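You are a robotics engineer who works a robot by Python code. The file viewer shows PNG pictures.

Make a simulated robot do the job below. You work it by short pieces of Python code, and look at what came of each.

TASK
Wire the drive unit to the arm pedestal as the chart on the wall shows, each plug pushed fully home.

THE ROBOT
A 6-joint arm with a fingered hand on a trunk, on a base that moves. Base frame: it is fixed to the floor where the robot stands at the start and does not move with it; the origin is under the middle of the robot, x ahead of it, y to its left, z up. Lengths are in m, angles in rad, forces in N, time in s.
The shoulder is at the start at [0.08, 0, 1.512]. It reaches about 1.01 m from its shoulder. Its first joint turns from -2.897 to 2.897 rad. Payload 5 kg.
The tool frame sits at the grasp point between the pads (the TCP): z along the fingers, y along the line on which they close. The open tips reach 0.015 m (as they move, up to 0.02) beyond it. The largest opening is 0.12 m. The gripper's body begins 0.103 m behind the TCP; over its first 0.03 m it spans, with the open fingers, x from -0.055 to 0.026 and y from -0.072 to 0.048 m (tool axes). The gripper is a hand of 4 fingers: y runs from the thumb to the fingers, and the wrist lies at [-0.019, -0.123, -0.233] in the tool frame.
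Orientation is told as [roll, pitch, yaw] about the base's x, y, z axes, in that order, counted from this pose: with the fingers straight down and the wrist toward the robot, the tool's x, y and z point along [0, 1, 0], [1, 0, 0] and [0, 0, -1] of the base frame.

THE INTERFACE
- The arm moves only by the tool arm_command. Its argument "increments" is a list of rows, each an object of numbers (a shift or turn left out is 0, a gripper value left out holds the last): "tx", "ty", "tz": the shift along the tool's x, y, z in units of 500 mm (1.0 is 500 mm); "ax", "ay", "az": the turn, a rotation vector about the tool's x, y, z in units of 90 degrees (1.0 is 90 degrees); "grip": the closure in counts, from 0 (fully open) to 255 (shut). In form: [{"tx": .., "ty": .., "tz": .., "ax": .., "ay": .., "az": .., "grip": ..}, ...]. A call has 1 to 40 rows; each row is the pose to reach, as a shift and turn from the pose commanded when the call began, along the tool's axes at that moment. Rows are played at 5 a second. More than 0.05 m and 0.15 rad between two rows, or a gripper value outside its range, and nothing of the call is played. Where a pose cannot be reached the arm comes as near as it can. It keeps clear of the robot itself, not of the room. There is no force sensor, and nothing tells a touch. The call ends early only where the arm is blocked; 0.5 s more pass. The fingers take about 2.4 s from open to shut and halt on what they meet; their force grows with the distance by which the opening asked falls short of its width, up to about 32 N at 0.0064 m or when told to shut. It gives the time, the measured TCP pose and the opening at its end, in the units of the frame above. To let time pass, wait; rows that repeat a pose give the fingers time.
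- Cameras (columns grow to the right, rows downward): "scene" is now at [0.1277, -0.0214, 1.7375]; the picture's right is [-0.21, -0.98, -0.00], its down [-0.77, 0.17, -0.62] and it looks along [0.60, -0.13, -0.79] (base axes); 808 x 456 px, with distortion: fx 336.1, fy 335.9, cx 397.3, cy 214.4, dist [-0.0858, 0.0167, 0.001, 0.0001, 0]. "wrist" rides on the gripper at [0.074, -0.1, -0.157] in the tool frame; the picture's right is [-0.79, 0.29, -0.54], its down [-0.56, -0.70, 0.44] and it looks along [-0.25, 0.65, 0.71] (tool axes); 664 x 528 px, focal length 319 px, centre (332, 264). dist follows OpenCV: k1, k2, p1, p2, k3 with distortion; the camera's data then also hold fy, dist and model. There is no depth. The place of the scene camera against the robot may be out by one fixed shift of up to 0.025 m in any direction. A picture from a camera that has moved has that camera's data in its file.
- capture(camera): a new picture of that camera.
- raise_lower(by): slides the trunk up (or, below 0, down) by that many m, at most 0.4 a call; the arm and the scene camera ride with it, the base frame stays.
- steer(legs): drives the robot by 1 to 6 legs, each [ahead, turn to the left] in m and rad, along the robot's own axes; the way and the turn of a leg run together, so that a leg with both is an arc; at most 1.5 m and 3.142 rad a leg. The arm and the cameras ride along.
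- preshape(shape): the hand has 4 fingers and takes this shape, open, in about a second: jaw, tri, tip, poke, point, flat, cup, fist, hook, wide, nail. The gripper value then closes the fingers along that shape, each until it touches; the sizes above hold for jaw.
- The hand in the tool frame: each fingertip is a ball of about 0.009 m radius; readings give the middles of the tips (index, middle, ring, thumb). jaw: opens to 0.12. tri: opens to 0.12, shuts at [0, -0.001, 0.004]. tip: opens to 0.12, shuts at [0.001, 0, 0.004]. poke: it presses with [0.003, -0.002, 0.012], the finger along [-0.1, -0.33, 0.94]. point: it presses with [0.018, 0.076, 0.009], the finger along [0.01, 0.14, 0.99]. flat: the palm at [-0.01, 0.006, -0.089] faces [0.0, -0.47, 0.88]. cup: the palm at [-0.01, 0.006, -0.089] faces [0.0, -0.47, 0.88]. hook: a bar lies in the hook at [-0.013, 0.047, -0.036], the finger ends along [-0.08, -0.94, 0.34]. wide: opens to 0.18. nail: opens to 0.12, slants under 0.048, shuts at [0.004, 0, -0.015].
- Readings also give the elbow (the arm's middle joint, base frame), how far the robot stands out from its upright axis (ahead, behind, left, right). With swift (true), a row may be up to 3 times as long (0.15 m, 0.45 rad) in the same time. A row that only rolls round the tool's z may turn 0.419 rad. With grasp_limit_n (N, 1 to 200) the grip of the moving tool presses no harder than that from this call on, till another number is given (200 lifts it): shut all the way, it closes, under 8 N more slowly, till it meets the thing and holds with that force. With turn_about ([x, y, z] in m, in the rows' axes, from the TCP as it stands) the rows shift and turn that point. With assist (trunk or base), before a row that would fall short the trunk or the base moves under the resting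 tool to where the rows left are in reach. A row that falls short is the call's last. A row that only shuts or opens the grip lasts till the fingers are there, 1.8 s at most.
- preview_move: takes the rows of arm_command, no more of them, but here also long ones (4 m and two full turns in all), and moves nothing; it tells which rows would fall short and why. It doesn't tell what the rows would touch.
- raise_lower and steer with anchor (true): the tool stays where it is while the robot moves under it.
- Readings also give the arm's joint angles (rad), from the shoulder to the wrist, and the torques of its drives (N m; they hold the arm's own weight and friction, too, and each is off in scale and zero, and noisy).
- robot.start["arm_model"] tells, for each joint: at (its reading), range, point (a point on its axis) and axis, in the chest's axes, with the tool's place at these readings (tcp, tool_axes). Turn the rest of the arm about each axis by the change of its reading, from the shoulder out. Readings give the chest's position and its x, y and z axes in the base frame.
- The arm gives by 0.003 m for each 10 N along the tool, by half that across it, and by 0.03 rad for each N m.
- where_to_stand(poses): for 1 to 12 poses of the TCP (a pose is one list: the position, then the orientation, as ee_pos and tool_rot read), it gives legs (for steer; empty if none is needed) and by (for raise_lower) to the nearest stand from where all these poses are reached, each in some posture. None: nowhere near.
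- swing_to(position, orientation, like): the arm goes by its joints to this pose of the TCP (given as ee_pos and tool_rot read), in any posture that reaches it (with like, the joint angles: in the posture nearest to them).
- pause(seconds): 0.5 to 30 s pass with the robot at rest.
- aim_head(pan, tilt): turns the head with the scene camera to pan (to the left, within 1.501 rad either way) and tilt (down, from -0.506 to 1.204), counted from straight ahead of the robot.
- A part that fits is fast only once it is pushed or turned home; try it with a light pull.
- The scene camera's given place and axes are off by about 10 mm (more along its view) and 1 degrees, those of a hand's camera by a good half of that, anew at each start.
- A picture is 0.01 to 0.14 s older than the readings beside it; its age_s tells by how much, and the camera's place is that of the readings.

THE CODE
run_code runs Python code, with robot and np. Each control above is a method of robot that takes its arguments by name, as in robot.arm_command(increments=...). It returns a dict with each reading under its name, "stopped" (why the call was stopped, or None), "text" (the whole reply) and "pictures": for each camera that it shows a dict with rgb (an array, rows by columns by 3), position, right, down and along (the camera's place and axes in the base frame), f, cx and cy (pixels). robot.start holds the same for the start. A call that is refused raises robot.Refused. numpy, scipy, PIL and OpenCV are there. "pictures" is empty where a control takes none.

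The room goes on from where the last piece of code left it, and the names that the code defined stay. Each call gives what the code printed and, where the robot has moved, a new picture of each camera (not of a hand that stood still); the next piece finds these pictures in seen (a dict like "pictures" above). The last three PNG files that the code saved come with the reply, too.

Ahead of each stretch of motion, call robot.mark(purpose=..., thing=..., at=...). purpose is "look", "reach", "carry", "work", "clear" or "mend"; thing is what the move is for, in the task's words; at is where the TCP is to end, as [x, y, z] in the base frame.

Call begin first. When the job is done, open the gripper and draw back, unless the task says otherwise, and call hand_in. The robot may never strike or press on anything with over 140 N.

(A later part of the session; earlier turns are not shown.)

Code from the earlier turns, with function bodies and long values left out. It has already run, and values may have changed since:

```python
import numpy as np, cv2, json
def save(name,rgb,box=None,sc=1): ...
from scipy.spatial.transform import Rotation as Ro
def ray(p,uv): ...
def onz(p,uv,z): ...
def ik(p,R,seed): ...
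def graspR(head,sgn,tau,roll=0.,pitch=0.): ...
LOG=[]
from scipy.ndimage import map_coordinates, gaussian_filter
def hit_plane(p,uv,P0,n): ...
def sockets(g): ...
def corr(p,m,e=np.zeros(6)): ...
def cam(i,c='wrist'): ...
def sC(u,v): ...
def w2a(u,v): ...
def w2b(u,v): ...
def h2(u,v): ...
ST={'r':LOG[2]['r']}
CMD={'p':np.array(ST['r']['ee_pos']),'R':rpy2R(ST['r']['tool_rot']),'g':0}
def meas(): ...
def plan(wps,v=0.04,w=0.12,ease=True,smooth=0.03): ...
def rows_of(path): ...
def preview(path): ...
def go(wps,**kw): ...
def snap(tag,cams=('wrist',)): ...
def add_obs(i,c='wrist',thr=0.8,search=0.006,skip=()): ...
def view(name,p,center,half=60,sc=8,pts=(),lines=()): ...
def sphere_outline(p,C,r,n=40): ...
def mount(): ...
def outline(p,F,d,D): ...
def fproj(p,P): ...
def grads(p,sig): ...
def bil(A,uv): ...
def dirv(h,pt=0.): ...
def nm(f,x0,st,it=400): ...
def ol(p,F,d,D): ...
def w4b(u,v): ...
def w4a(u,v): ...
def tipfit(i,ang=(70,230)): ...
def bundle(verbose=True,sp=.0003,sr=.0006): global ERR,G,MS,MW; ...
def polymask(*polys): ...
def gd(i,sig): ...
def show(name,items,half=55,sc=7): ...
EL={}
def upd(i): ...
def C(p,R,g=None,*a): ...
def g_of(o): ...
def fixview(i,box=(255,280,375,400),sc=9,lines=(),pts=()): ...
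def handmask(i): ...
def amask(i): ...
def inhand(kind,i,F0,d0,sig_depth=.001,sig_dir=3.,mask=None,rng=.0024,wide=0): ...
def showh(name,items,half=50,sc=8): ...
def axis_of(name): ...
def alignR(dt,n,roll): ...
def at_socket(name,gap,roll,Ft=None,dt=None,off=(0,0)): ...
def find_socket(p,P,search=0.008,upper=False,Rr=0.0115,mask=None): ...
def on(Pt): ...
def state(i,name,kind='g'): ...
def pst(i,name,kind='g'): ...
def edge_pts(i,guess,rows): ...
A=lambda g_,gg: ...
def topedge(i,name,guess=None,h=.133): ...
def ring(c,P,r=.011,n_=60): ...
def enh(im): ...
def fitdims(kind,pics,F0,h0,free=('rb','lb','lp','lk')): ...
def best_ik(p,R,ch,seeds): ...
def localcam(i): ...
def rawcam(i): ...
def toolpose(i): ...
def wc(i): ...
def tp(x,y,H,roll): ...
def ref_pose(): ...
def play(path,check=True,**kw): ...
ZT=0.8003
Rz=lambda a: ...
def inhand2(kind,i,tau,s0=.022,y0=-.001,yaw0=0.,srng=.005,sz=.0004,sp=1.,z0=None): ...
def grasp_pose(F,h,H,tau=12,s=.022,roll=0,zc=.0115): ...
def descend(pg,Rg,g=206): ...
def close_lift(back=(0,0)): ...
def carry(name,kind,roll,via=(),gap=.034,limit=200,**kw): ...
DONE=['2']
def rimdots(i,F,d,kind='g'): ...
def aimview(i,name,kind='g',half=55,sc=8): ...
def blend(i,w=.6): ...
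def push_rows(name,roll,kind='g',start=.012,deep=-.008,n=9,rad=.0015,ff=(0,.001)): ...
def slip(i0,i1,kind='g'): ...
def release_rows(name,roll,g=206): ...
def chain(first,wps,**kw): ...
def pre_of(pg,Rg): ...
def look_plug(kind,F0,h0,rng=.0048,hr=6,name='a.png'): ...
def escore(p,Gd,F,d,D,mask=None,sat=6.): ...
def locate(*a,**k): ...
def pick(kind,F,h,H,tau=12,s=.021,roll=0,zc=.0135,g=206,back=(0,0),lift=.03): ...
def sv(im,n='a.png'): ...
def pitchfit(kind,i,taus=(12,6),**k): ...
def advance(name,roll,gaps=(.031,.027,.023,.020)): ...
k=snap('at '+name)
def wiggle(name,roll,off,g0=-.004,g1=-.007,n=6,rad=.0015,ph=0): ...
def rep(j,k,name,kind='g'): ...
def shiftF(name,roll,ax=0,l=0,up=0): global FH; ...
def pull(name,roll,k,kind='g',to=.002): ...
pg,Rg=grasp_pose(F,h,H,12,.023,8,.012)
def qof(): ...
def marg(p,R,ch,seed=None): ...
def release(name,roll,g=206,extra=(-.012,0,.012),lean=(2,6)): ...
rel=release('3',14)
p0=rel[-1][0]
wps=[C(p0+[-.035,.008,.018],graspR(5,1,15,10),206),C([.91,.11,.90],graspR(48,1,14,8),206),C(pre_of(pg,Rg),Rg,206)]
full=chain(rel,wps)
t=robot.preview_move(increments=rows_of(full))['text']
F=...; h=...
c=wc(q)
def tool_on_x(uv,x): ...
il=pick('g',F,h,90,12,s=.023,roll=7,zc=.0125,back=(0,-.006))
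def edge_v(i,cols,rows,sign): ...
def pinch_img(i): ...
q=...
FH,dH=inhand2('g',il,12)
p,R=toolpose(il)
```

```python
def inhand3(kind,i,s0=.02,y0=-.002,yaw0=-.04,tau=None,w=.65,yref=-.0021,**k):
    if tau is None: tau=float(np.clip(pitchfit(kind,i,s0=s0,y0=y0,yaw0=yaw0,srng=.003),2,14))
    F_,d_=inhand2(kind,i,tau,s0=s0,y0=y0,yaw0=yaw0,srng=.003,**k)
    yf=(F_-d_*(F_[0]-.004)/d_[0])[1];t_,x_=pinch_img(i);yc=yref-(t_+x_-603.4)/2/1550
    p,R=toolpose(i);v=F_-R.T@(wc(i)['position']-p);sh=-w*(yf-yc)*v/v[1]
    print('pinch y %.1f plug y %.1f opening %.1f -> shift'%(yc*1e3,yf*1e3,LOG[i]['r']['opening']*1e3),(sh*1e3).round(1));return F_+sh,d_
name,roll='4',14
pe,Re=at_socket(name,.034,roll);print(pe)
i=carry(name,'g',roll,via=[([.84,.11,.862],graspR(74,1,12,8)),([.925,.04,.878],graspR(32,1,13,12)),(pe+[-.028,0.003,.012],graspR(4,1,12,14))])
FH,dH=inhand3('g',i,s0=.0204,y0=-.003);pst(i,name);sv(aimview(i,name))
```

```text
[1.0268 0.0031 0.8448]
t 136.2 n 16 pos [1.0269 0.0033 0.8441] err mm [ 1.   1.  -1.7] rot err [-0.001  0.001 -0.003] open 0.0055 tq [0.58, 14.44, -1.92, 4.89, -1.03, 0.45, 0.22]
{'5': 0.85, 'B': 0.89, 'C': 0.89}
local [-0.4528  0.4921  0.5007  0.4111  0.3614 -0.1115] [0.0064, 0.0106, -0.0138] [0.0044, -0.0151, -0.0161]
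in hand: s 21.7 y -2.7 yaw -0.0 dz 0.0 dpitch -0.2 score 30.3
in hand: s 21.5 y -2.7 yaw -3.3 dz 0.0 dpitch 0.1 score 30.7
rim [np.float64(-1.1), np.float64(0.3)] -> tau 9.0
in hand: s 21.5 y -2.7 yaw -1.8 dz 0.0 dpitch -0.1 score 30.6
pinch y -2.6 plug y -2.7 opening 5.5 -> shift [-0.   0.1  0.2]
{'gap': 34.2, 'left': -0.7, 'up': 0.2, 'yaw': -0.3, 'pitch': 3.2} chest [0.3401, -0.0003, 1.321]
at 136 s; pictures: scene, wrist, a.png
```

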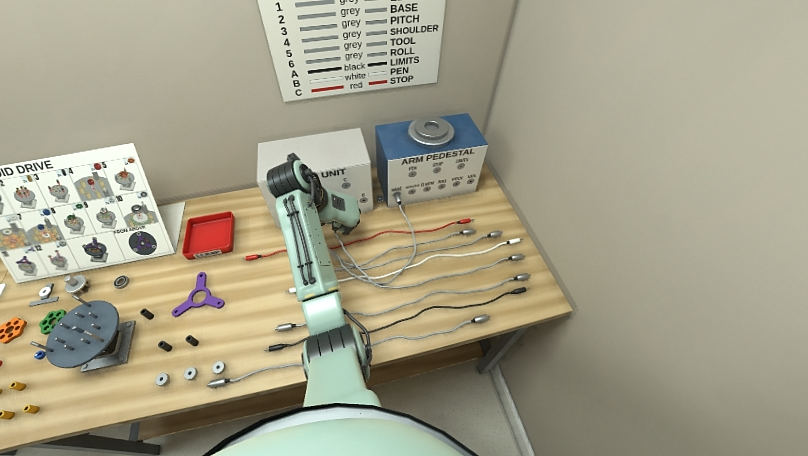

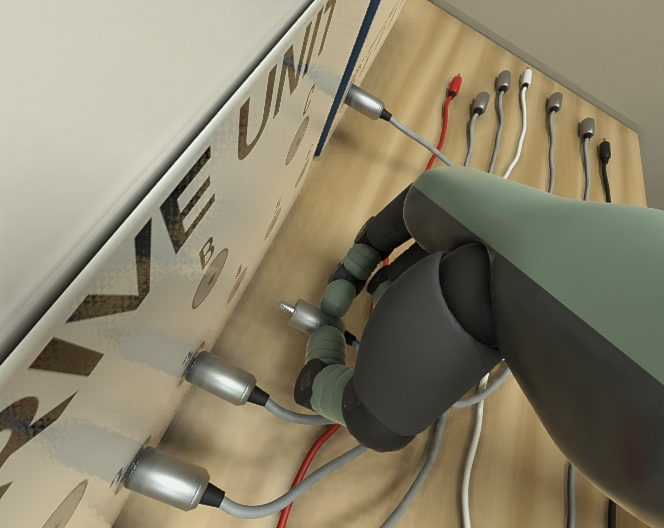

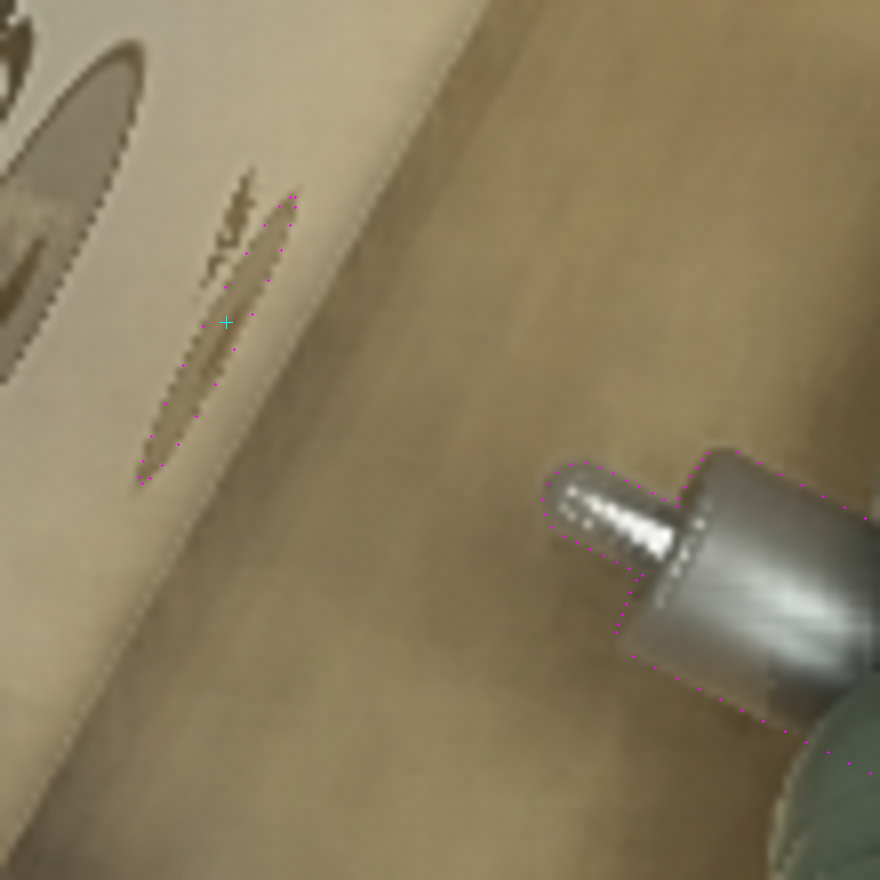

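```python
def insert(name,roll,kind='g',deep=-.007,gaps=(.029,.023,.018,.014,.012),ff=(.0005,.0008),w=.4,el=(0,.0009,-.0006),rad=.0015,n=9):
    global k
    robot.mark(purpose="work",thing="push the plug into socket "+name,at=[float(v) for v in at_socket(name,0,roll)[0]])
    EL['p']=.35*EL['p']+.65*np.array(el)
    play(advance(name,roll,gaps));k=snap('at '+name);pst(k,name,kind);blend(k,w)
    st=state(k,name,kind)
    if max(abs(st['left']),abs(st['up']))>2.4:
        blend(k,.5);play([C(*at_socket(name,gaps[-1]-.001,roll),255)]);k=snap('at '+name);pst(k,name,kind)
    play(push_rows(name,roll,kind,start=gaps[-1],deep=deep,ff=ff,rad=rad,n=n));j=snap('pushed '+name);rep(j,k,name,kind);return j
j=insert(name,roll)
```

```text
t 137.6 n 5 pos [1.0481 0.004  0.8453] err mm [ 0.8  0.8 -1.1] rot err [-0.004 -0.001  0.001] open 0.0055 tq [0.72, 15.87, -1.93, 4.58, -0.9, 0.42, 0.31]
{'gap': 11.9, 'left': -0.1, 'up': -0.2, 'yaw': 0.1, 'pitch': 0.0} chest [0.3408, 0.0018, 1.3218]
t 140.0 n 12 pos [1.0635 0.0032 0.8454] err mm [-2.7 -0.9 -1.9] rot err [-0.004 -0.001 -0.001] open 0.0053 tq [-0.09, 19.88, -1.82, 5.9, -0.63, 4.15, 0.59]
{'gap': -3.6, 'left': -0.2, 'up': 0.8, 'yaw': 0.2, 'pitch': 0.1} tips moved [[-1.0, 0.4, -0.3], [-2.9, 0.0, -0.6]] dJ6 3.73
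at 140 s; pictures: scene, wrist
```

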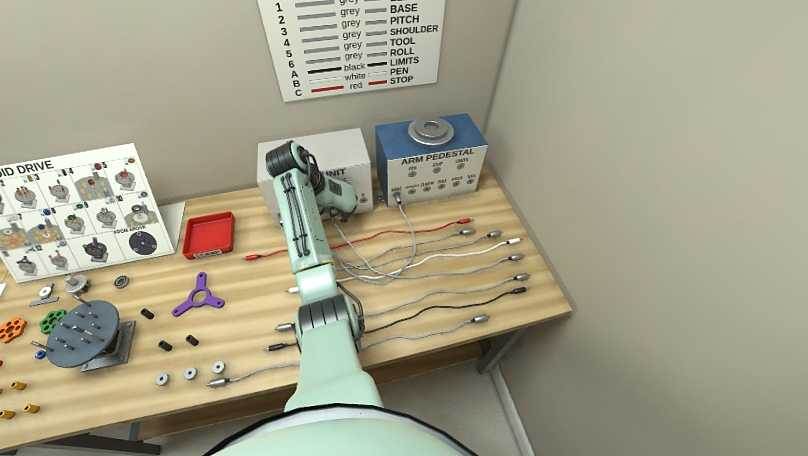

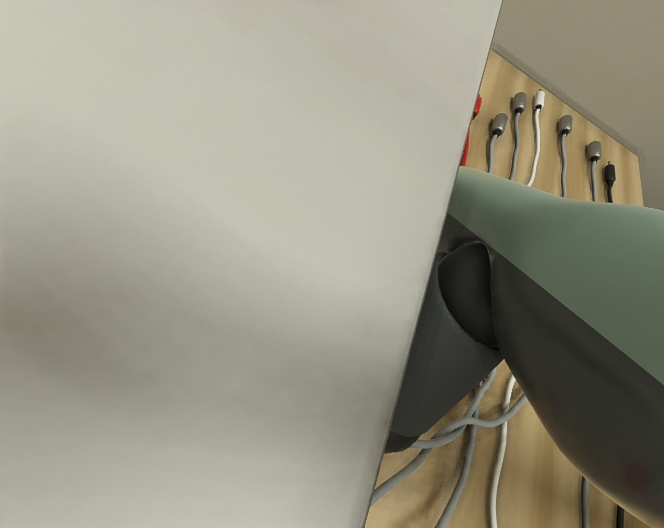

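```python
j2=pull(name,roll,k)
q=snap('scene',('scene',));cs=cam(q,'scene')
save('a.png',LOG[q]['scene']['rgb'],(330,180,570,350),5)
cw=wc(i)
for nm_,uv in (('rR',(456,85)),('g2R',(481,102)),('g3R',(503,80)),('wR',(527,77)),('g4R',(554,102)),('g5R',(587,128)),('kR',(605,152))):
    print(nm_,onz(cw,np.array(uv,float),ZT+.008).round(4))
```

```text
t 141.1 n 3 pos [1.0584 0.004  0.8463] err mm [ 1.2  0.5 -0.2] rot err [-0.004 -0.004  0.002] open 0.0053 tq [0.82, 14.27, -2.0, 4.82, -1.32, -1.91, 0.01]
{'gap': 1.5, 'left': 0.1, 'up': 0.9, 'yaw': 0.3, 'pitch': 0.2} tips moved [[-1.0, 0.4, -0.3], [2.1, 0.8, 1.3]] dJ6 -2.33
rR [ 0.9871 -0.3582  0.8083]
g2R [ 0.9495 -0.3555  0.8083]
g3R [ 0.9274 -0.4267  0.8083]
wR [ 0.8924 -0.4679  0.8083]
g4R [ 0.8437 -0.45    0.8083]
g5R [ 0.7851 -0.4387  0.8083]
kR [ 0.7535 -0.4107  0.8083]
at 141 s; pictures: scene, wrist, a.png
```

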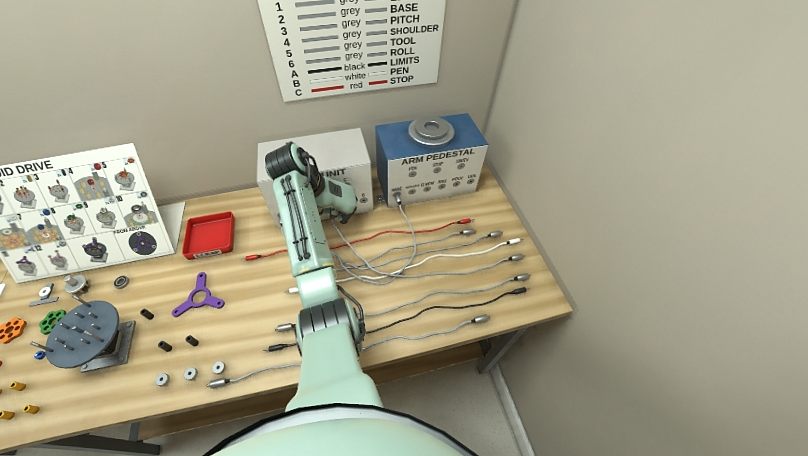

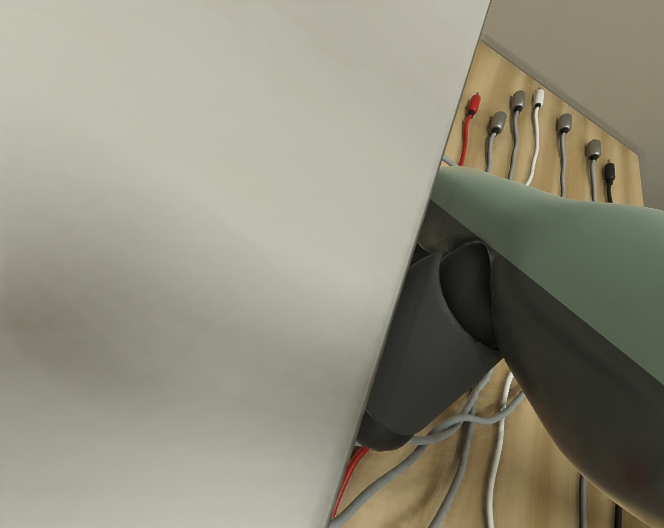

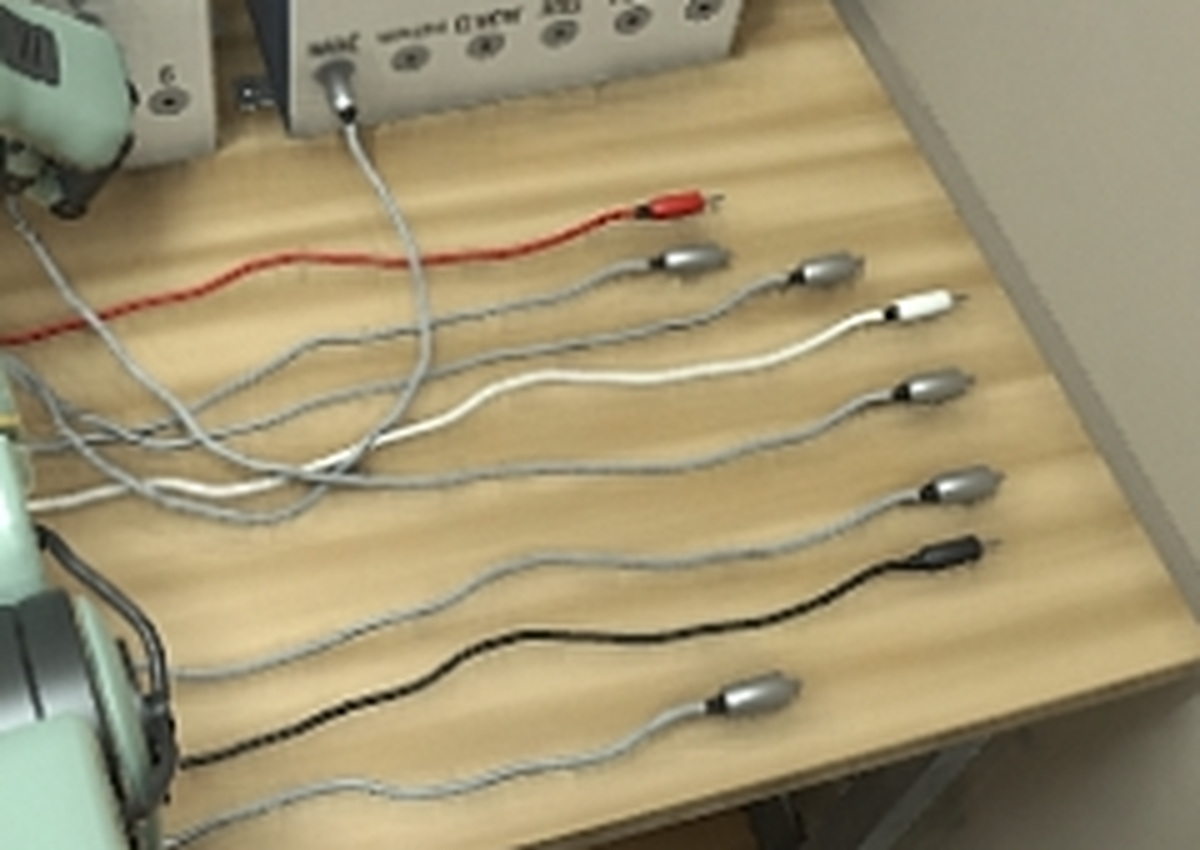

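```python
DONE.append('4')
def sp(u,v,z=.008,q_=None): return onz(cam(q if q_ is None else q_,'scene'),np.array([u,v],float),ZT+z)
Z=lambda x,y:(330+x/5-.4,180+y/5-.4)
for nm_,a,b in (('g4R',(897,395),(972,379)),('g2R',(652,264),(732,256)),('g3R',(792,276),(864,262)),('g5R',(920,495),(1002,478)),('g6R',(706,707),(802,684))):
    A,B=sp(*Z(*a)),sp(*Z(*b));print(nm_,A.round(4),B.round(4),np.degrees(np.arctan2(*(B-A)[1::-1])).round(1),np.linalg.norm(B-A).round(4))
for nm_,F_ in (('g4R',(.844,-.455)),('g2R',(.95,-.368)),('g3R',(.928,-.435)),('g5R',(.785,-.452)),('g6R',(.703,-.305))):
  for dx,dz in ((0,0),(0,.04),(.035,.09)):
    s_=''
    for H_ in (-90,-80,-70,-60):
        pg_,Rg_=grasp_pose(np.array([*F_,ZT+.008]),np.radians(-90),H_,12,.022,0,.0125)
        q_,e=marg(pg_+[0,0,.04],Rg_,np.array([.34+dx,0,1.322+dz]),[.6,.6,0,1.5,0,-1.8,2.5]);q2,e2=marg(pg_,Rg_,np.array([.34+dx,0,1.322+dz]),q_)
        s_+=' | %d: el %.2f w %.2f r %.2f e %.0f/%.0f'%(H_,q2[3],q_[5],q_[6],e*1e3,e2*1e3)
    print(nm_,dx,dz,s_)
```

```text
g4R [ 0.8423 -0.4289  0.8083] [ 0.8423 -0.4731  0.8083] -90.1 0.0442
g2R [ 0.9515 -0.3302  0.8083] [ 0.9468 -0.376   0.8083] -95.7 0.0461
g3R [ 0.9266 -0.4039  0.8083] [ 0.9266 -0.4476  0.8083] -90.0 0.0437
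g5R [ 0.7849 -0.4154  0.8083] [ 0.784  -0.4615  0.8083] -91.2 0.0461
g6R [ 0.706  -0.2695  0.8083] [ 0.7059 -0.3177  0.8083] -90.1 0.0482
g4R 0 0  | -90: el 0.76 w -2.01 r 2.49 e 17/0 | -80: el 0.93 w -2.01 r 2.27 e 12/0 | -70: el 1.08 w -2.00 r 2.06 e 0/0 | -60: el 1.21 w -1.93 r 1.89 e 0/0
g4R 0 0.04  | -90: el 0.54 w -1.98 r 2.51 e 0/0 | -80: el 0.78 w -1.96 r 2.32 e 0/0 | -70: el 0.95 w -1.91 r 2.14 e 0/0 | -60: el 1.09 w -1.85 r 1.96 e 0/0
g4R 0.035 0.09  | -90: el 0.54 w -1.90 r 2.52 e 0/0 | -80: el 0.77 w -1.88 r 2.34 e 0/0 | -70: el 0.94 w -1.83 r 2.16 e 0/0 | -60: el 1.08 w -1.76 r 1.99 e 0/0
g2R 0 0  | -90: el 0.21 w -1.85 r 2.80 e 4/15 | -80: el 0.21 w -1.97 r 2.55 e 0/1 | -70: el 0.66 w -1.98 r 2.34 e 0/0 | -60: el 0.87 w -1.95 r 2.15 e 0/0
g2R 0 0.04  | -90: el 0.21 w -1.79 r 2.82 e 15/27 | -80: el 0.21 w -1.74 r 2.69 e 1/14 | -70: el 0.34 w -1.87 r 2.42 e 0/0 | -60: el 0.70 w -1.86 r 2.22 e 0/0
g2R 0.035 0.09  | -90: el 0.21 w -1.72 r 2.83 e 9/24 | -80: el 0.21 w -1.79 r 2.64 e 0/10 | -70: el 0.45 w -1.82 r 2.43 e 0/0 | -60: el 0.73 w -1.80 r 2.24 e 0/0
g3R 0 0  | -90: el 0.21 w -1.80 r 2.71 e 10/21 | -80: el 0.21 w -1.86 r 2.50 e 0/7 | -70: el 0.57 w -1.90 r 2.27 e 0/0 | -60: el 0.82 w -1.87 r 2.07 e 0/0
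g3R 0 0.04  | -90: el 0.21 w -1.73 r 2.73 e 21/34 | -80: el 0.21 w -1.69 r 2.60 e 7/19 | -70: el 0.21 w -1.77 r 2.36 e 0/4 | -60: el 0.63 w -1.77 r 2.15 e 0/0
g3R 0.035 0.09  | -90: el 0.21 w -1.67 r 2.74 e 17/31 | -80: el 0.21 w -1.62 r 2.62 e 2/17 | -70: el 0.21 w -1.73 r 2.36 e 0/2 | -60: el 0.65 w -1.71 r 2.16 e 0/0
g5R 0 0  | -90: el 1.00 w -2.01 r 2.37 e 48/21 | -80: el 1.20 w -2.01 r 2.14 e 32/7 | -70: el 1.33 w -2.01 r 1.95 e 11/0 | -60: el 1.43 w -1.97 r 1.78 e 0/0
g5R 0 0.04  | -90: el 0.97 w -2.01 r 2.40 e 21/0 | -80: el 1.11 w -2.01 r 2.20 e 7/0 | -70: el 1.23 w -1.96 r 2.02 e 0/0 | -60: el 1.34 w -1.89 r 1.86 e 0/0
g5R 0.035 0.09  | -90: el 0.96 w -1.99 r 2.39 e 0/0 | -80: el 1.08 w -1.94 r 2.22 e 0/0 | -70: el 1.20 w -1.87 r 2.05 e 0/0 | -60: el 1.31 w -1.78 r 1.89 e 0/0
g6R 0 0  | -90: el 1.74 w -2.01 r 2.33 e 118/95 | -80: el 1.81 w -2.01 r 2.16 e 95/73 | -70: el 1.87 w -2.01 r 2.00 e 70/49 | -60: el 1.93 w -2.01 r 1.84 e 45/24
g6R 0 0.04  | -90: el 1.62 w -2.01 r 2.40 e 95/71 | -80: el 1.70 w -2.01 r 2.23 e 73/50 | -70: el 1.77 w -2.01 r 2.07 e 49/27 | -60: el 1.83 w -2.01 r 1.91 e 24/3
g6R 0.035 0.09  | -90: el 1.58 w -2.01 r 2.43 e 62/36 | -80: el 1.65 w -2.01 r 2.27 e 40/16 | -70: el 1.72 w -2.01 r 2.11 e 17/0 | -60: el 1.78 w -1.98 r 1.97 e 0/0
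at 141 s; pictures: none, as the robot has not moved
```

```python
for nm_,F_ in (('g4R',(.8425,-.464)),('g2R',(.948,-.368)),('g3R',(.927,-.44)),('g5R',(.785,-.452)),('g6R',(.705,-.308))):
  for dx,dz in ((0,0),(0,.04),(.035,.06),(.035,.11)):
    s_=''
    for H_ in (-90,-80,-70,-60):
        pg_,Rg_=grasp_pose(np.array([*F_,ZT+.008]),np.radians(-90),H_,12,.022,8,.0125)
        q_,e=marg(pg_+[0,0,.04],Rg_,np.array([.34+dx,0,1.322+dz]),[.6,.6,0,1.5,0,-1.8,2.5]);q2,e2=marg(pg_,Rg_,np.array([.34+dx,0,1.322+dz]),q_)
        s_+=' | %d: el %.2f w %.2f e %.0f/%.0f'%(H_,q2[3],q_[5],e*1e3,e2*1e3)
    print(nm_,dx,dz,s_)
```

```text
g4R 0 0  | -90: el 0.97 w -2.01 e 15/0 | -80: el 1.09 w -2.01 e 5/0 | -70: el 1.19 w -1.98 e 0/0 | -60: el 1.29 w -1.92 e 0/0
g4R 0 0.04  | -90: el 0.83 w -1.96 e 0/0 | -80: el 0.96 w -1.93 e 0/0 | -70: el 1.08 w -1.89 e 0/0 | -60: el 1.19 w -1.83 e 0/0
g4R 0.035 0.06  | -90: el 0.95 w -1.97 e 0/0 | -80: el 1.07 w -1.92 e 0/0 | -70: el 1.17 w -1.87 e 0/0 | -60: el 1.26 w -1.81 e 0/0
g4R 0.035 0.11  | -90: el 0.72 w -1.83 e 0/0 | -80: el 0.87 w -1.80 e 0/0 | -70: el 1.00 w -1.75 e 0/0 | -60: el 1.10 w -1.69 e 0/0
g2R 0 0  | -90: el 0.58 w -2.01 e 2/0 | -80: el 0.77 w -2.01 e 2/0 | -70: el 0.92 w -1.99 e 0/0 | -60: el 1.05 w -1.95 e 0/0
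g2R 0 0.04  | -90: el 0.21 w -1.88 e 0/3 | -80: el 0.58 w -1.90 e 0/0 | -70: el 0.78 w -1.89 e 0/0 | -60: el 0.93 w -1.86 e 0/0
g2R 0.035 0.06  | -90: el 0.62 w -1.95 e 0/0 | -80: el 0.80 w -1.94 e 0/0 | -70: el 0.94 w -1.91 e 0/0 | -60: el 1.06 w -1.86 e 0/0
g2R 0.035 0.11  | -90: el 0.21 w -1.76 e 0/7 | -80: el 0.47 w -1.79 e 0/0 | -70: el 0.70 w -1.77 e 0/0 | -60: el 0.86 w -1.74 e 0/0
g3R 0 0  | -90: el 0.21 w -1.90 e 0/0 | -80: el 0.64 w -1.92 e 0/0 | -70: el 0.83 w -1.90 e 0/0 | -60: el 0.97 w -1.86 e 0/0
g3R 0 0.04  | -90: el 0.21 w -1.66 e 0/12 | -80: el 0.30 w -1.80 e 0/0 | -70: el 0.65 w -1.80 e 0/0 | -60: el 0.83 w -1.77 e 0/0
g3R 0.035 0.06  | -90: el 0.34 w -1.84 e 0/0 | -80: el 0.65 w -1.84 e 0/0 | -70: el 0.83 w -1.82 e 0/0 | -60: el 0.97 w -1.77 e 0/0
g3R 0.035 0.11  | -90: el 0.21 w -1.55 e 2/18 | -80: el 0.21 w -1.67 e 0/5 | -70: el 0.54 w -1.67 e 0/0 | -60: el 0.75 w -1.64 e 0/0
g5R 0 0  | -90: el 1.23 w -2.01 e 42/15 | -80: el 1.35 w -2.01 e 26/1 | -70: el 1.44 w -2.01 e 8/0 | -60: el 1.51 w -1.97 e 0/0
g5R 0 0.04  | -90: el 1.16 w -2.01 e 15/0 | -80: el 1.25 w -2.01 e 1/0 | -70: el 1.34 w -1.95 e 0/0 | -60: el 1.42 w -1.88 e 0/0
g5R 0.035 0.06  | -90: el 1.23 w -2.01 e 9/0 | -80: el 1.32 w -1.98 e 0/0 | -70: el 1.40 w -1.92 e 0/0 | -60: el 1.48 w -1.84 e 0/0
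g5R 0.035 0.11  | -90: el 1.07 w -1.91 e 0/0 | -80: el 1.16 w -1.86 e 0/0 | -70: el 1.25 w -1.80 e 0/0 | -60: el 1.33 w -1.72 e 0/0
g6R 0 0  | -90: el 1.84 w -2.01 e 99/76 | -80: el 1.89 w -2.01 e 80/57 | -70: el 1.95 w -2.01 e 59/37 | -60: el 2.00 w -2.01 e 39/16
g6R 0 0.04  | -90: el 1.73 w -2.01 e 76/51 | -80: el 1.79 w -2.01 e 57/33 | -70: el 1.85 w -2.01 e 37/13 | -60: el 1.90 w -2.01 e 16/0
g6R 0.035 0.06  | -90: el 1.78 w -2.01 e 60/35 | -80: el 1.83 w -2.01 e 41/17 | -70: el 1.88 w -2.01 e 21/0 | -60: el 1.93 w -2.01 e 1/0
g6R 0.035 0.11  | -90: el 1.64 w -2.01 e 29/3 | -80: el 1.70 w -2.01 e 11/0 | -70: el 1.75 w -1.97 e 0/0 | -60: el 1.80 w -1.88 e 0/0
at 141 s; pictures: none, as the robot has not moved
```

```python
def trunk(by):
    r=robot.raise_lower(by=by);ST['r']=r;CMD['p']=CMD['p']+[0,0,by]
    print('trunk',r['chest position'],r['ee_pos'],r['stopped']);return r
```

```text
at 141 s; pictures: none, as the robot has not moved
```

```python
def trunk(by):
    r=robot.raise_lower(by=by);ST['r']={k_:v for k_,v in r.items() if k_ not in('pictures','text')};CMD['p']=CMD['p']+[0,0,by]
    p_,R_=ref_pose();print('trunk',r['chest position'],r['ee_pos'],r['stopped'],'ref diff',((p_-CMD['p'])*1e3).round(1),Ro.from_matrix(R_@CMD['R'].T).as_rotvec().round(4))
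    if np.linalg.norm(p_-CMD['p'])>.0025: CMD['p'],CMD['R']=p_,R_
EL['p']=np.array([0,.0008,-.0007])
play(release('4',14))
F=np.array([.8425,-.464,ZT+.008]);h=np.radians(-90);H=-84
pg,Rg=grasp_pose(F,h,H,12,.023,7,.012)
robot.mark(purpose="reach",thing="right plug of the fourth grey lead",at=[float(v) for v in pg])
trunk(.04)
p0=CMD['p']
wps=[C(p0+[-.05,-.02,0],graspR(-4,1,14,12),206),C([.90,-.22,.90],graspR(-42,1,13,9),206),C(pre_of(pg,Rg)+[0,.03,.012],graspR(-78,1,12,7),206),C(pre_of(pg,Rg),Rg,206)]
play(plan(wps))
F,h=look_plug('g',F,h)
```

```text
t 143.5 n 5 pos [1.043  0.0023 0.8778] err mm [-0.6  1.2  0.1] rot err [-0.003  0.003  0.   ] open 0.0236 tq [0.99, 14.92, -1.85, 3.71, -1.03, 0.55, 0.31]
trunk [0.3406, 0.0014, 1.362] [1.043, 0.0016, 0.9169] None ref diff [-0.8  0.4  0.4] [0.0006 0.0001 0.0001]
Traceback (most recent call last):
  File "code99", line 13, in <module>
    play(plan(wps))
    ~~~~^^^^^^^^^^^
  File "code58", line 7, in play
    if 'every row is in reach' not in t: raise RuntimeError(t)
                                         ^^^^^^^^^^^^^^^^^^^^^
RuntimeError: would fall short: row 3, 4, 5, 6, 7, 8, 9, 10, 11, 12, 13, 14 (row 3: joint 5 at its end (1 is at the shoulder); short by 0.01 m and 0.035 rad; another posture of the arm reaches the last pose; with assist the robot looks for a place from which the rows are in reach)
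fingertips at the last pose, as now bent (base frame): [[0.821, -0.437, 0.847], [0.839, -0.411, 0.888], [0.839, -0.387, 0.893], [0.863, -0.431, 0.854]]
at 145 s; pictures: scene, wrist
```

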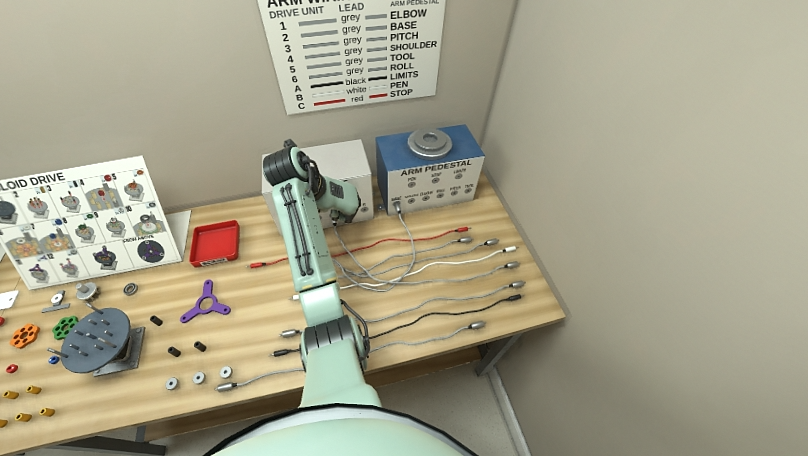

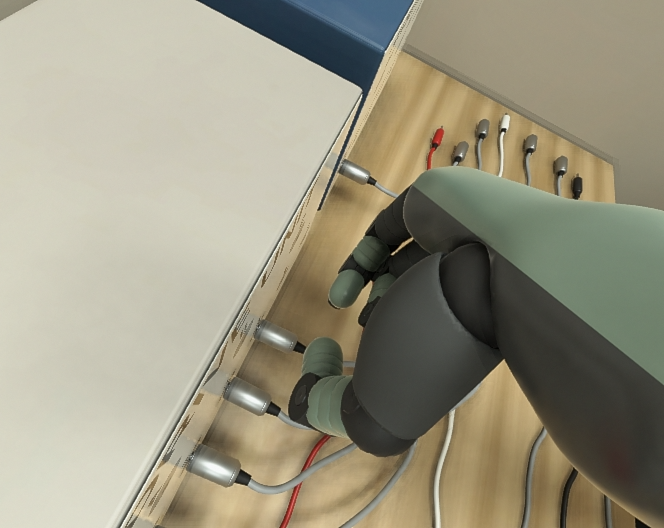

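```python
from scipy.ndimage import maximum_filter1d,gaussian_filter1d
def ease_wrist(path,lim=-1.975,keep=0):
    ch=np.array(ST['r']['chest position']);Rc=np.array([ST['r'][k_] for k_ in ST['r'] if k_.startswith('chest') and 'position' not in k_]).reshape(-1,3).T if False else np.eye(3)
    def lean(p,R,a):
        rad=(p-ch-[.08,0,0])*[1,1,0];rad/=np.linalg.norm(rad);return Ro.from_rotvec(np.cross(rad,[0,0,1.])*a).as_matrix()@R
    q_=qof();need=[]
    for p,R,g in path:
        a=0
        while True:
            q2,e=ik(p-ch,lean(p,R,a),q_)
            if (q2[5]>lim and e<5e-4) or a>.6 or (e>5e-4 and q2[5]>-1.99): break
            a+=.02
        q_=q2;need.append(a)
    need=np.array(need)
    if need.max()==0: return path
    s_=need.copy()
    for _ in range(3): s_=np.maximum(need,gaussian_filter1d(np.r_[0,s_,0],1.,mode='nearest')[1:-1])
    s_[-1]=need[-1]
    print('lean',np.degrees(s_).round(0))
    return [(p,lean(p,R,a),g) for (p,R,g),a in zip(path,s_)]
def steps(path):
    Rs=[CMD['R']]+[a[1] for a in path];P=[CMD['p']]+[a[0] for a in path]
    return max(np.linalg.norm(P[q_+1]-P[q_]) for q_ in range(len(path))),max(Ro.from_matrix(Rs[q_].T@Rs[q_+1]).magnitude() for q_ in range(len(path)))
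def route(wps,**kw):
    w=kw.pop('w',.12)
    for _ in range(6):
        path=ease_wrist(plan(wps,w=w,**kw))
        if steps(path)[1]<.148: break
        w*=.88
    return path
wps=[C(p0+[-.05,-.025,-.005],graspR(-3,1,17,10),206),C([.91,-.23,.885],graspR(-36,1,15,8),206),C(pre_of(pg,Rg)+[0,.03,.01],graspR(-76,1,12,7),206),C(pre_of(pg,Rg),Rg,206)]
path=route(wps);preview(path)
play(path)
F,h=look_plug('g',F,h)
```

```text
lean [0. 0. 1. 1. 1. 1. 2. 3. 3. 5. 5. 5. 2. 0.]
14 rows; every row is in reach
fingertips at the last pose, as now bent (base frame): [[0.821, -0.437, 0.847], [0.839, -0.411, 0.888], [0.839, -0.387, 0.893], [0.863, -0.431, 0.854]]
t 147.8 n 14 pos [ 0.8436 -0.4354  0.8362] err mm [ 0.2 -1.7  1.2] rot err [-0.003  0.003 -0.001] open 0.0236 tq [0.52, 15.87, -1.34, 4.36, -1.29, -1.02, 0.26]
plug [ 0.8425 -0.4671  0.8083] -91.2 26.4 0 sockets
at 148 s; pictures: scene, wrist, a.png
```

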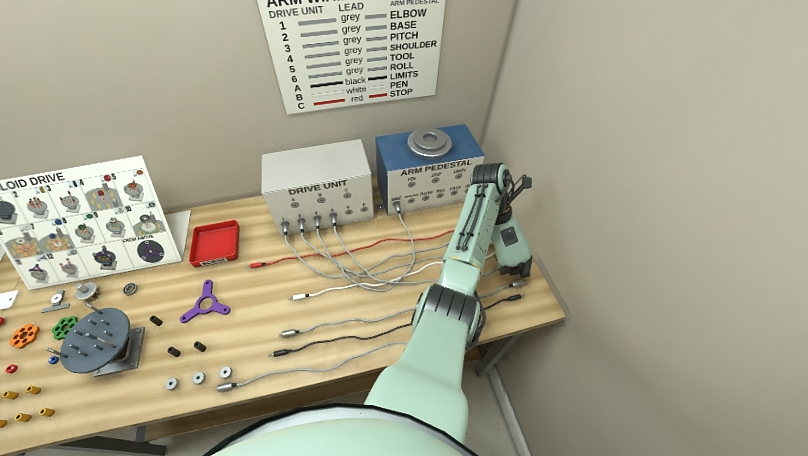

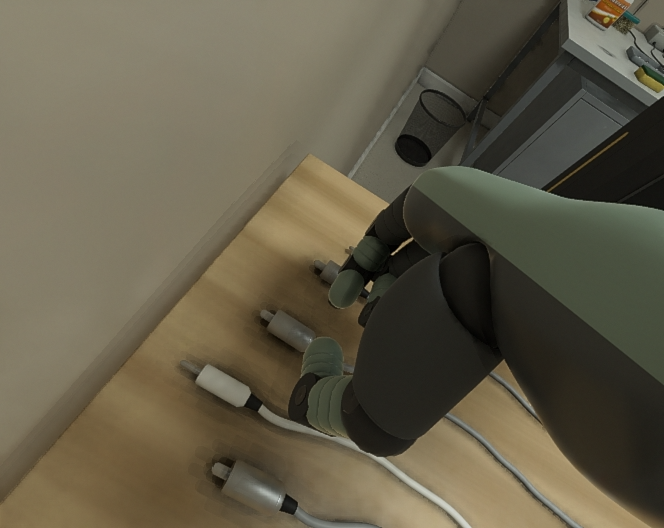

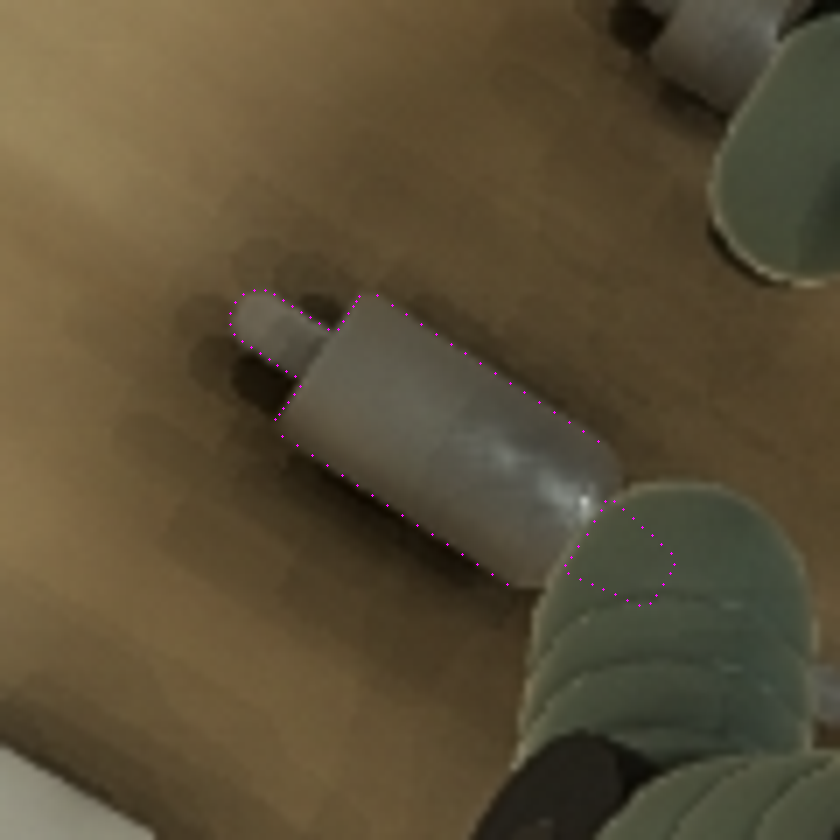

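```python
il=pick('g',F,h,-88,12,s=.023,roll=6,zc=.0122,back=(0,.008))
FH,dH=inhand2('g',il,11);print(rimdots(il,FH,dH),pinch_img(il))
p,R=toolpose(il);show('a.png',[(il,'g',p+R@FH,R@dH)],50,8)
```

```text
t 149.4 n 6 pos [ 0.8436 -0.4423  0.7963] err mm [-0.8  0.1  2.4] rot err [-0.004  0.002 -0.006] open 0.024 tq [0.21, 16.77, -1.57, 3.49, -0.69, -0.6, 0.21]
down off [-0.3  1.4 -0.4]
t 151.3 n 5 pos [ 0.8443 -0.434   0.824 ] err mm [-0.1  0.4  0.1] rot err [-0.003  0.    -0.004] open 0.0081 tq [1.03, 16.86, -1.79, 4.69, -1.2, -0.95, 0.34]
in hand: s 21.6 y -1.8 yaw -3.6 dz -0.1 dpitch 0.0 score 28.3
(np.float64(-0.3), -0.104) (329.2203063964844, 278.57366943359375)
at 151 s; pictures: scene, wrist, a.png
```

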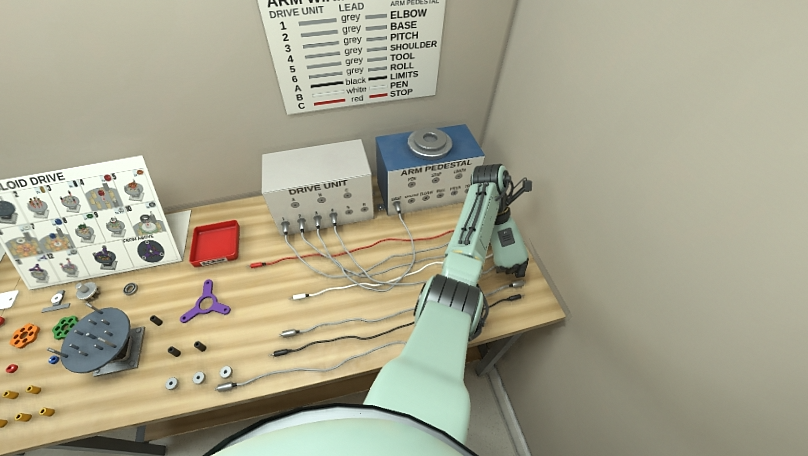

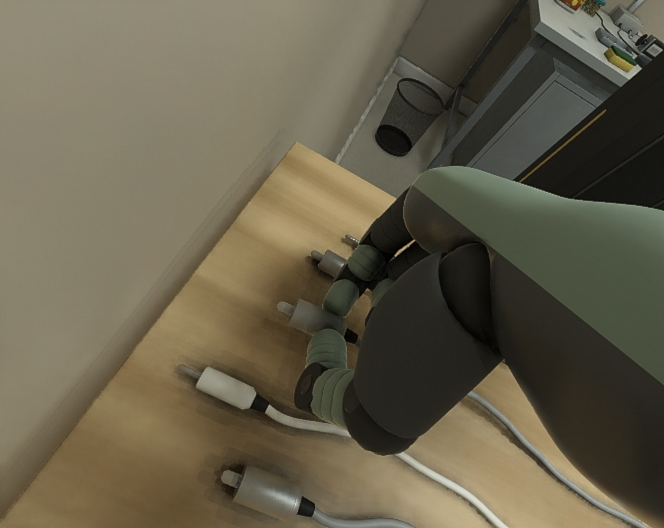

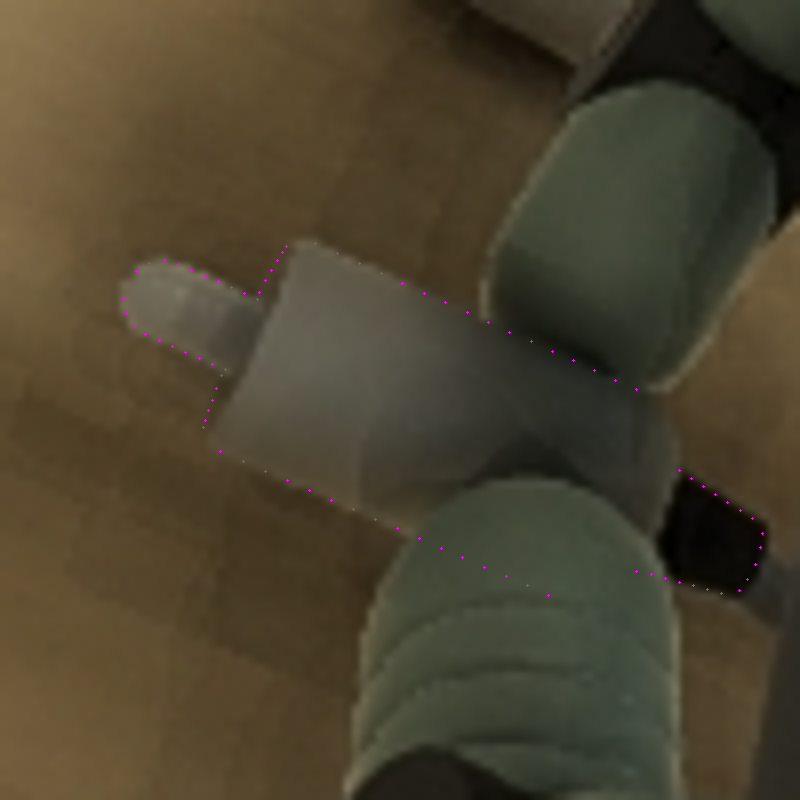

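```python
def carry(name,kind,roll,via=(),gap=.034,limit=200,**kw):
    pe,Re=at_socket(name,gap,roll);p2,_=at_socket(name,gap+.008,roll)
    robot.mark(purpose="carry",thing="plug to socket "+name,at=[float(v) for v in at_socket(name,0,roll)[0]])
    path=route([C(a,b,255) for a,b in via]+[C(p2,Re,255)],**kw)+[C(.5*(p2+pe),Re,255),C(pe,Re,255)]
    play(path,grasp_limit_n=limit)
    i=snap('pre '+name);print(add_obs(i,thr=.84,skip=DONE));_,e=localcam(i);upd(i);print('local',e*1e3,ST['r']['fingertips'][0],ST['r']['fingertips'][3])
    return i
name,roll='SHOULDER',14
EL['p']=np.array([0,.0005,-.0005])
pe,Re=at_socket(name,.034,roll);print(pe)
i=carry(name,'g',roll,via=[([.858,-.395,.853],graspR(-70,1,12,7)),([.93,-.28,.872],graspR(-28,1,13,11)),(pe+[-.028,-.004,.012],graspR(-3,1,12,14))])
FH,dH=inhand3('g',i,s0=.0216,y0=-.002);pst(i,name);sv(aimview(i,name))
```

```text
[ 1.0298 -0.2252  0.8451]
lean [1. 2. 2. 1. 1. 0. 0. 0. 0. 0. 0. 0. 0. 0.]
t 154.9 n 16 pos [ 1.0299 -0.2253  0.8442] err mm [ 0.1  0.4 -1.4] rot err [ 0.     0.001 -0.001] open 0.0074 tq [0.79, 15.52, -1.5, 5.58, -0.85, 0.66, 0.34]
{}
local [0. 0. 0. 0. 0. 0.] [0.0044, 0.0105, -0.0152] [0.0029, -0.0151, -0.0174]
in hand: s 21.6 y -0.8 yaw -2.1 dz -0.0 dpitch -0.1 score 29.0
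in hand: s 21.4 y -0.9 yaw -5.5 dz -0.1 dpitch 0.3 score 28.7
rim [np.float64(-1.0), np.float64(0.5)] -> tau 9.6
in hand: s 21.5 y -0.8 yaw -3.3 dz -0.0 dpitch 0.0 score 29.1
pinch y -1.7 plug y -0.8 opening 7.4 -> shift [ 0.3 -0.6 -0.9]
{'gap': 33.8, 'left': -1.1, 'up': 0.4, 'yaw': -0.3, 'pitch': 1.1} chest [0.3408, 0.0012, 1.362]
at 155 s; pictures: scene, wrist, a.png
```

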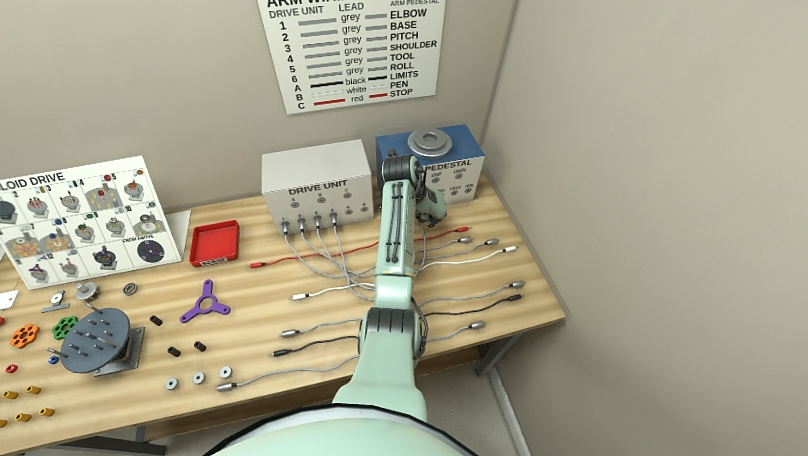

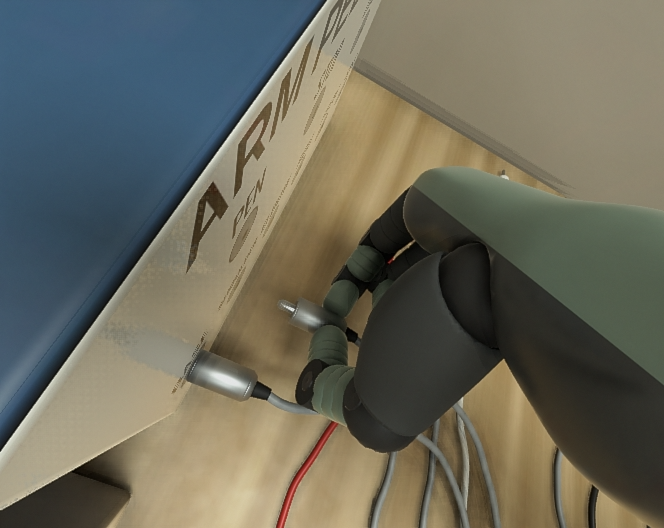

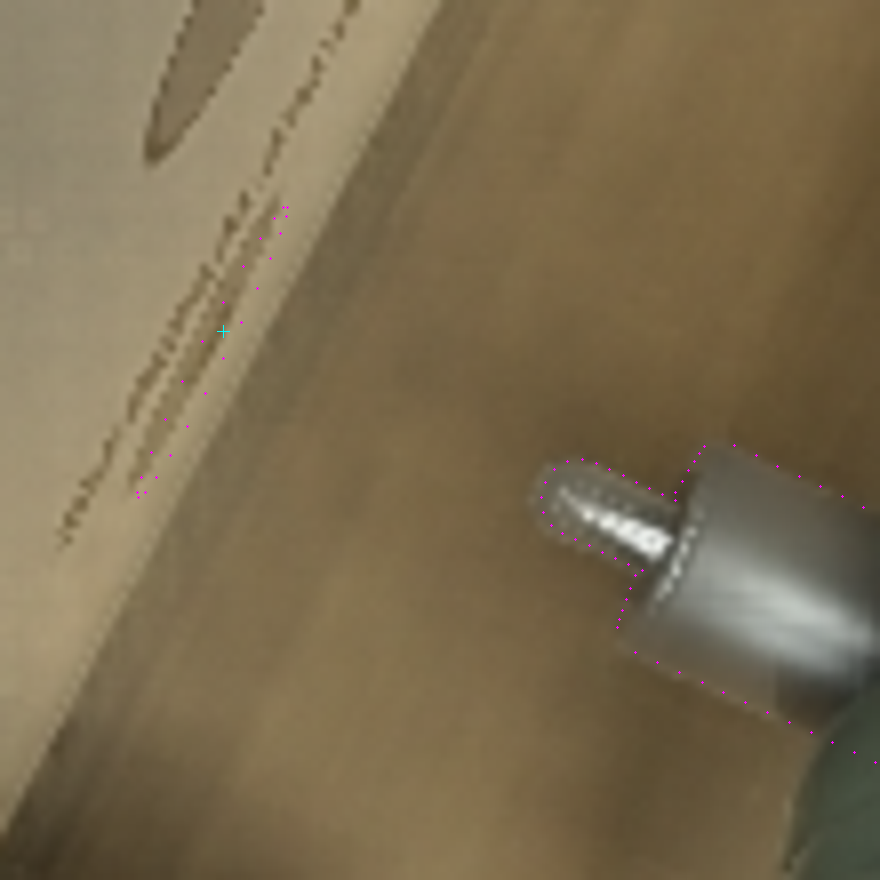

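```python
def home(j,k,name,kind='g'):
    f=(LOG[j]['r']['joint torques'][5]-LOG[k]['r']['joint torques'][5])/.25
    g0=state(j,name,kind)['gap']+.09*f;print('unloaded hand gap %.1f force %.0f'%(g0,f));return g0<.8
j=insert(name,roll)
if home(j,k,name): j2=pull(name,roll,k)
```

```text
t 156.4 n 5 pos [ 1.0499 -0.2239  0.8432] err mm [-1.6  0.9 -2.1] rot err [-0.001 -0.002 -0.   ] open 0.0074 tq [0.91, 16.86, -2.01, 5.27, -0.74, 0.74, 0.31]
{'gap': 13.9, 'left': 0.5, 'up': 0.0, 'yaw': -0.1, 'pitch': 0.2} chest [0.3403, 0.0012, 1.362]
t 159.0 n 12 pos [ 1.0651 -0.2256  0.844 ] err mm [-6.1 -1.4 -2.1] rot err [ 0.002  0.001 -0.003] open 0.006 tq [-2.31, 22.06, -1.41, 6.75, 0.57, 4.85, 0.5]
{'gap': -1.3, 'left': -1.8, 'up': 0.3, 'yaw': -0.2, 'pitch': 0.1} tips moved [[0.0, 0.0, 0.0], [-1.5, 0.1, 1.0]] dJ6 4.11
unloaded hand gap 0.2 force 16
t 159.9 n 3 pos [ 1.0643 -0.225   0.8461] err mm [ 2.  -0.1  0.8] rot err [ 0.001 -0.003  0.001] open 0.0058 tq [0.36, 16.95, -2.15, 4.69, -0.9, -0.38, 0.17]
{'gap': 0.1, 'left': -0.6, 'up': 1.4, 'yaw': -0.1, 'pitch': 0.2} tips moved [[0.0, 0.0, 0.0], [0.2, 0.1, 0.6]] dJ6 -1.12
at 160 s; pictures: scene, wrist
```

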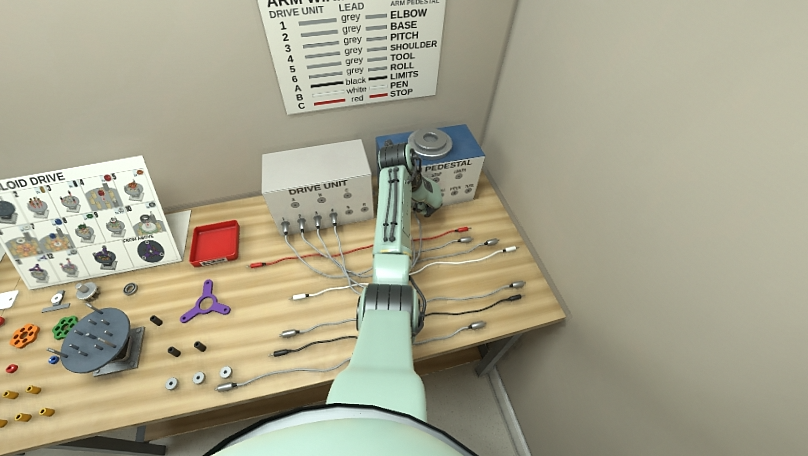

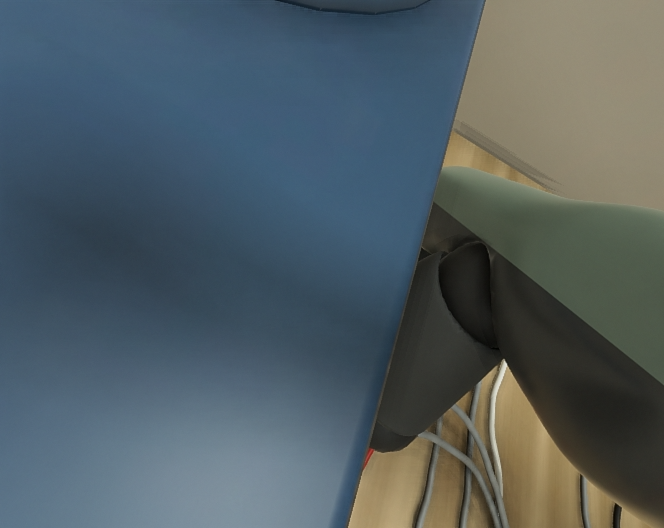

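```python
play([C(*at_socket(name,.004,roll),255)]);j3=snap('pull '+name);rep(j3,k,name)
print([(q_,LOG[q_]['tag']) for q_ in range(len(LOG)) if 'scene' in LOG[q_]])
save('a.png',LOG[q]['scene']['rgb'],(370,100,500,200),8)
```

```text
t 160.2 n 1 pos [ 1.0634 -0.2248  0.8451] err mm [ 3.1  0.1 -0.2] rot err [-0.002 -0.005  0.003] open 0.0057 tq [0.62, 15.02, -1.75, 4.42, -1.13, -2.0, 0.01]
{'gap': 0.9, 'left': -0.2, 'up': 1.6, 'yaw': -0.1, 'pitch': 0.3} tips moved [[0.0, 0.0, 0.0], [1.2, 0.5, 1.9]] dJ6 -2.74
[(0, 'start'), (1, 'drove'), (2, 'lowered'), (3, 'mid'), (4, 'pre g1L'), (12, 'nail open'), (17, 'pre 2'), (29, 'hand look'), (30, 'left 2'), (34, 'turned g1R'), (71, 'scene')]
at 160 s; pictures: scene, wrist, a.png
```

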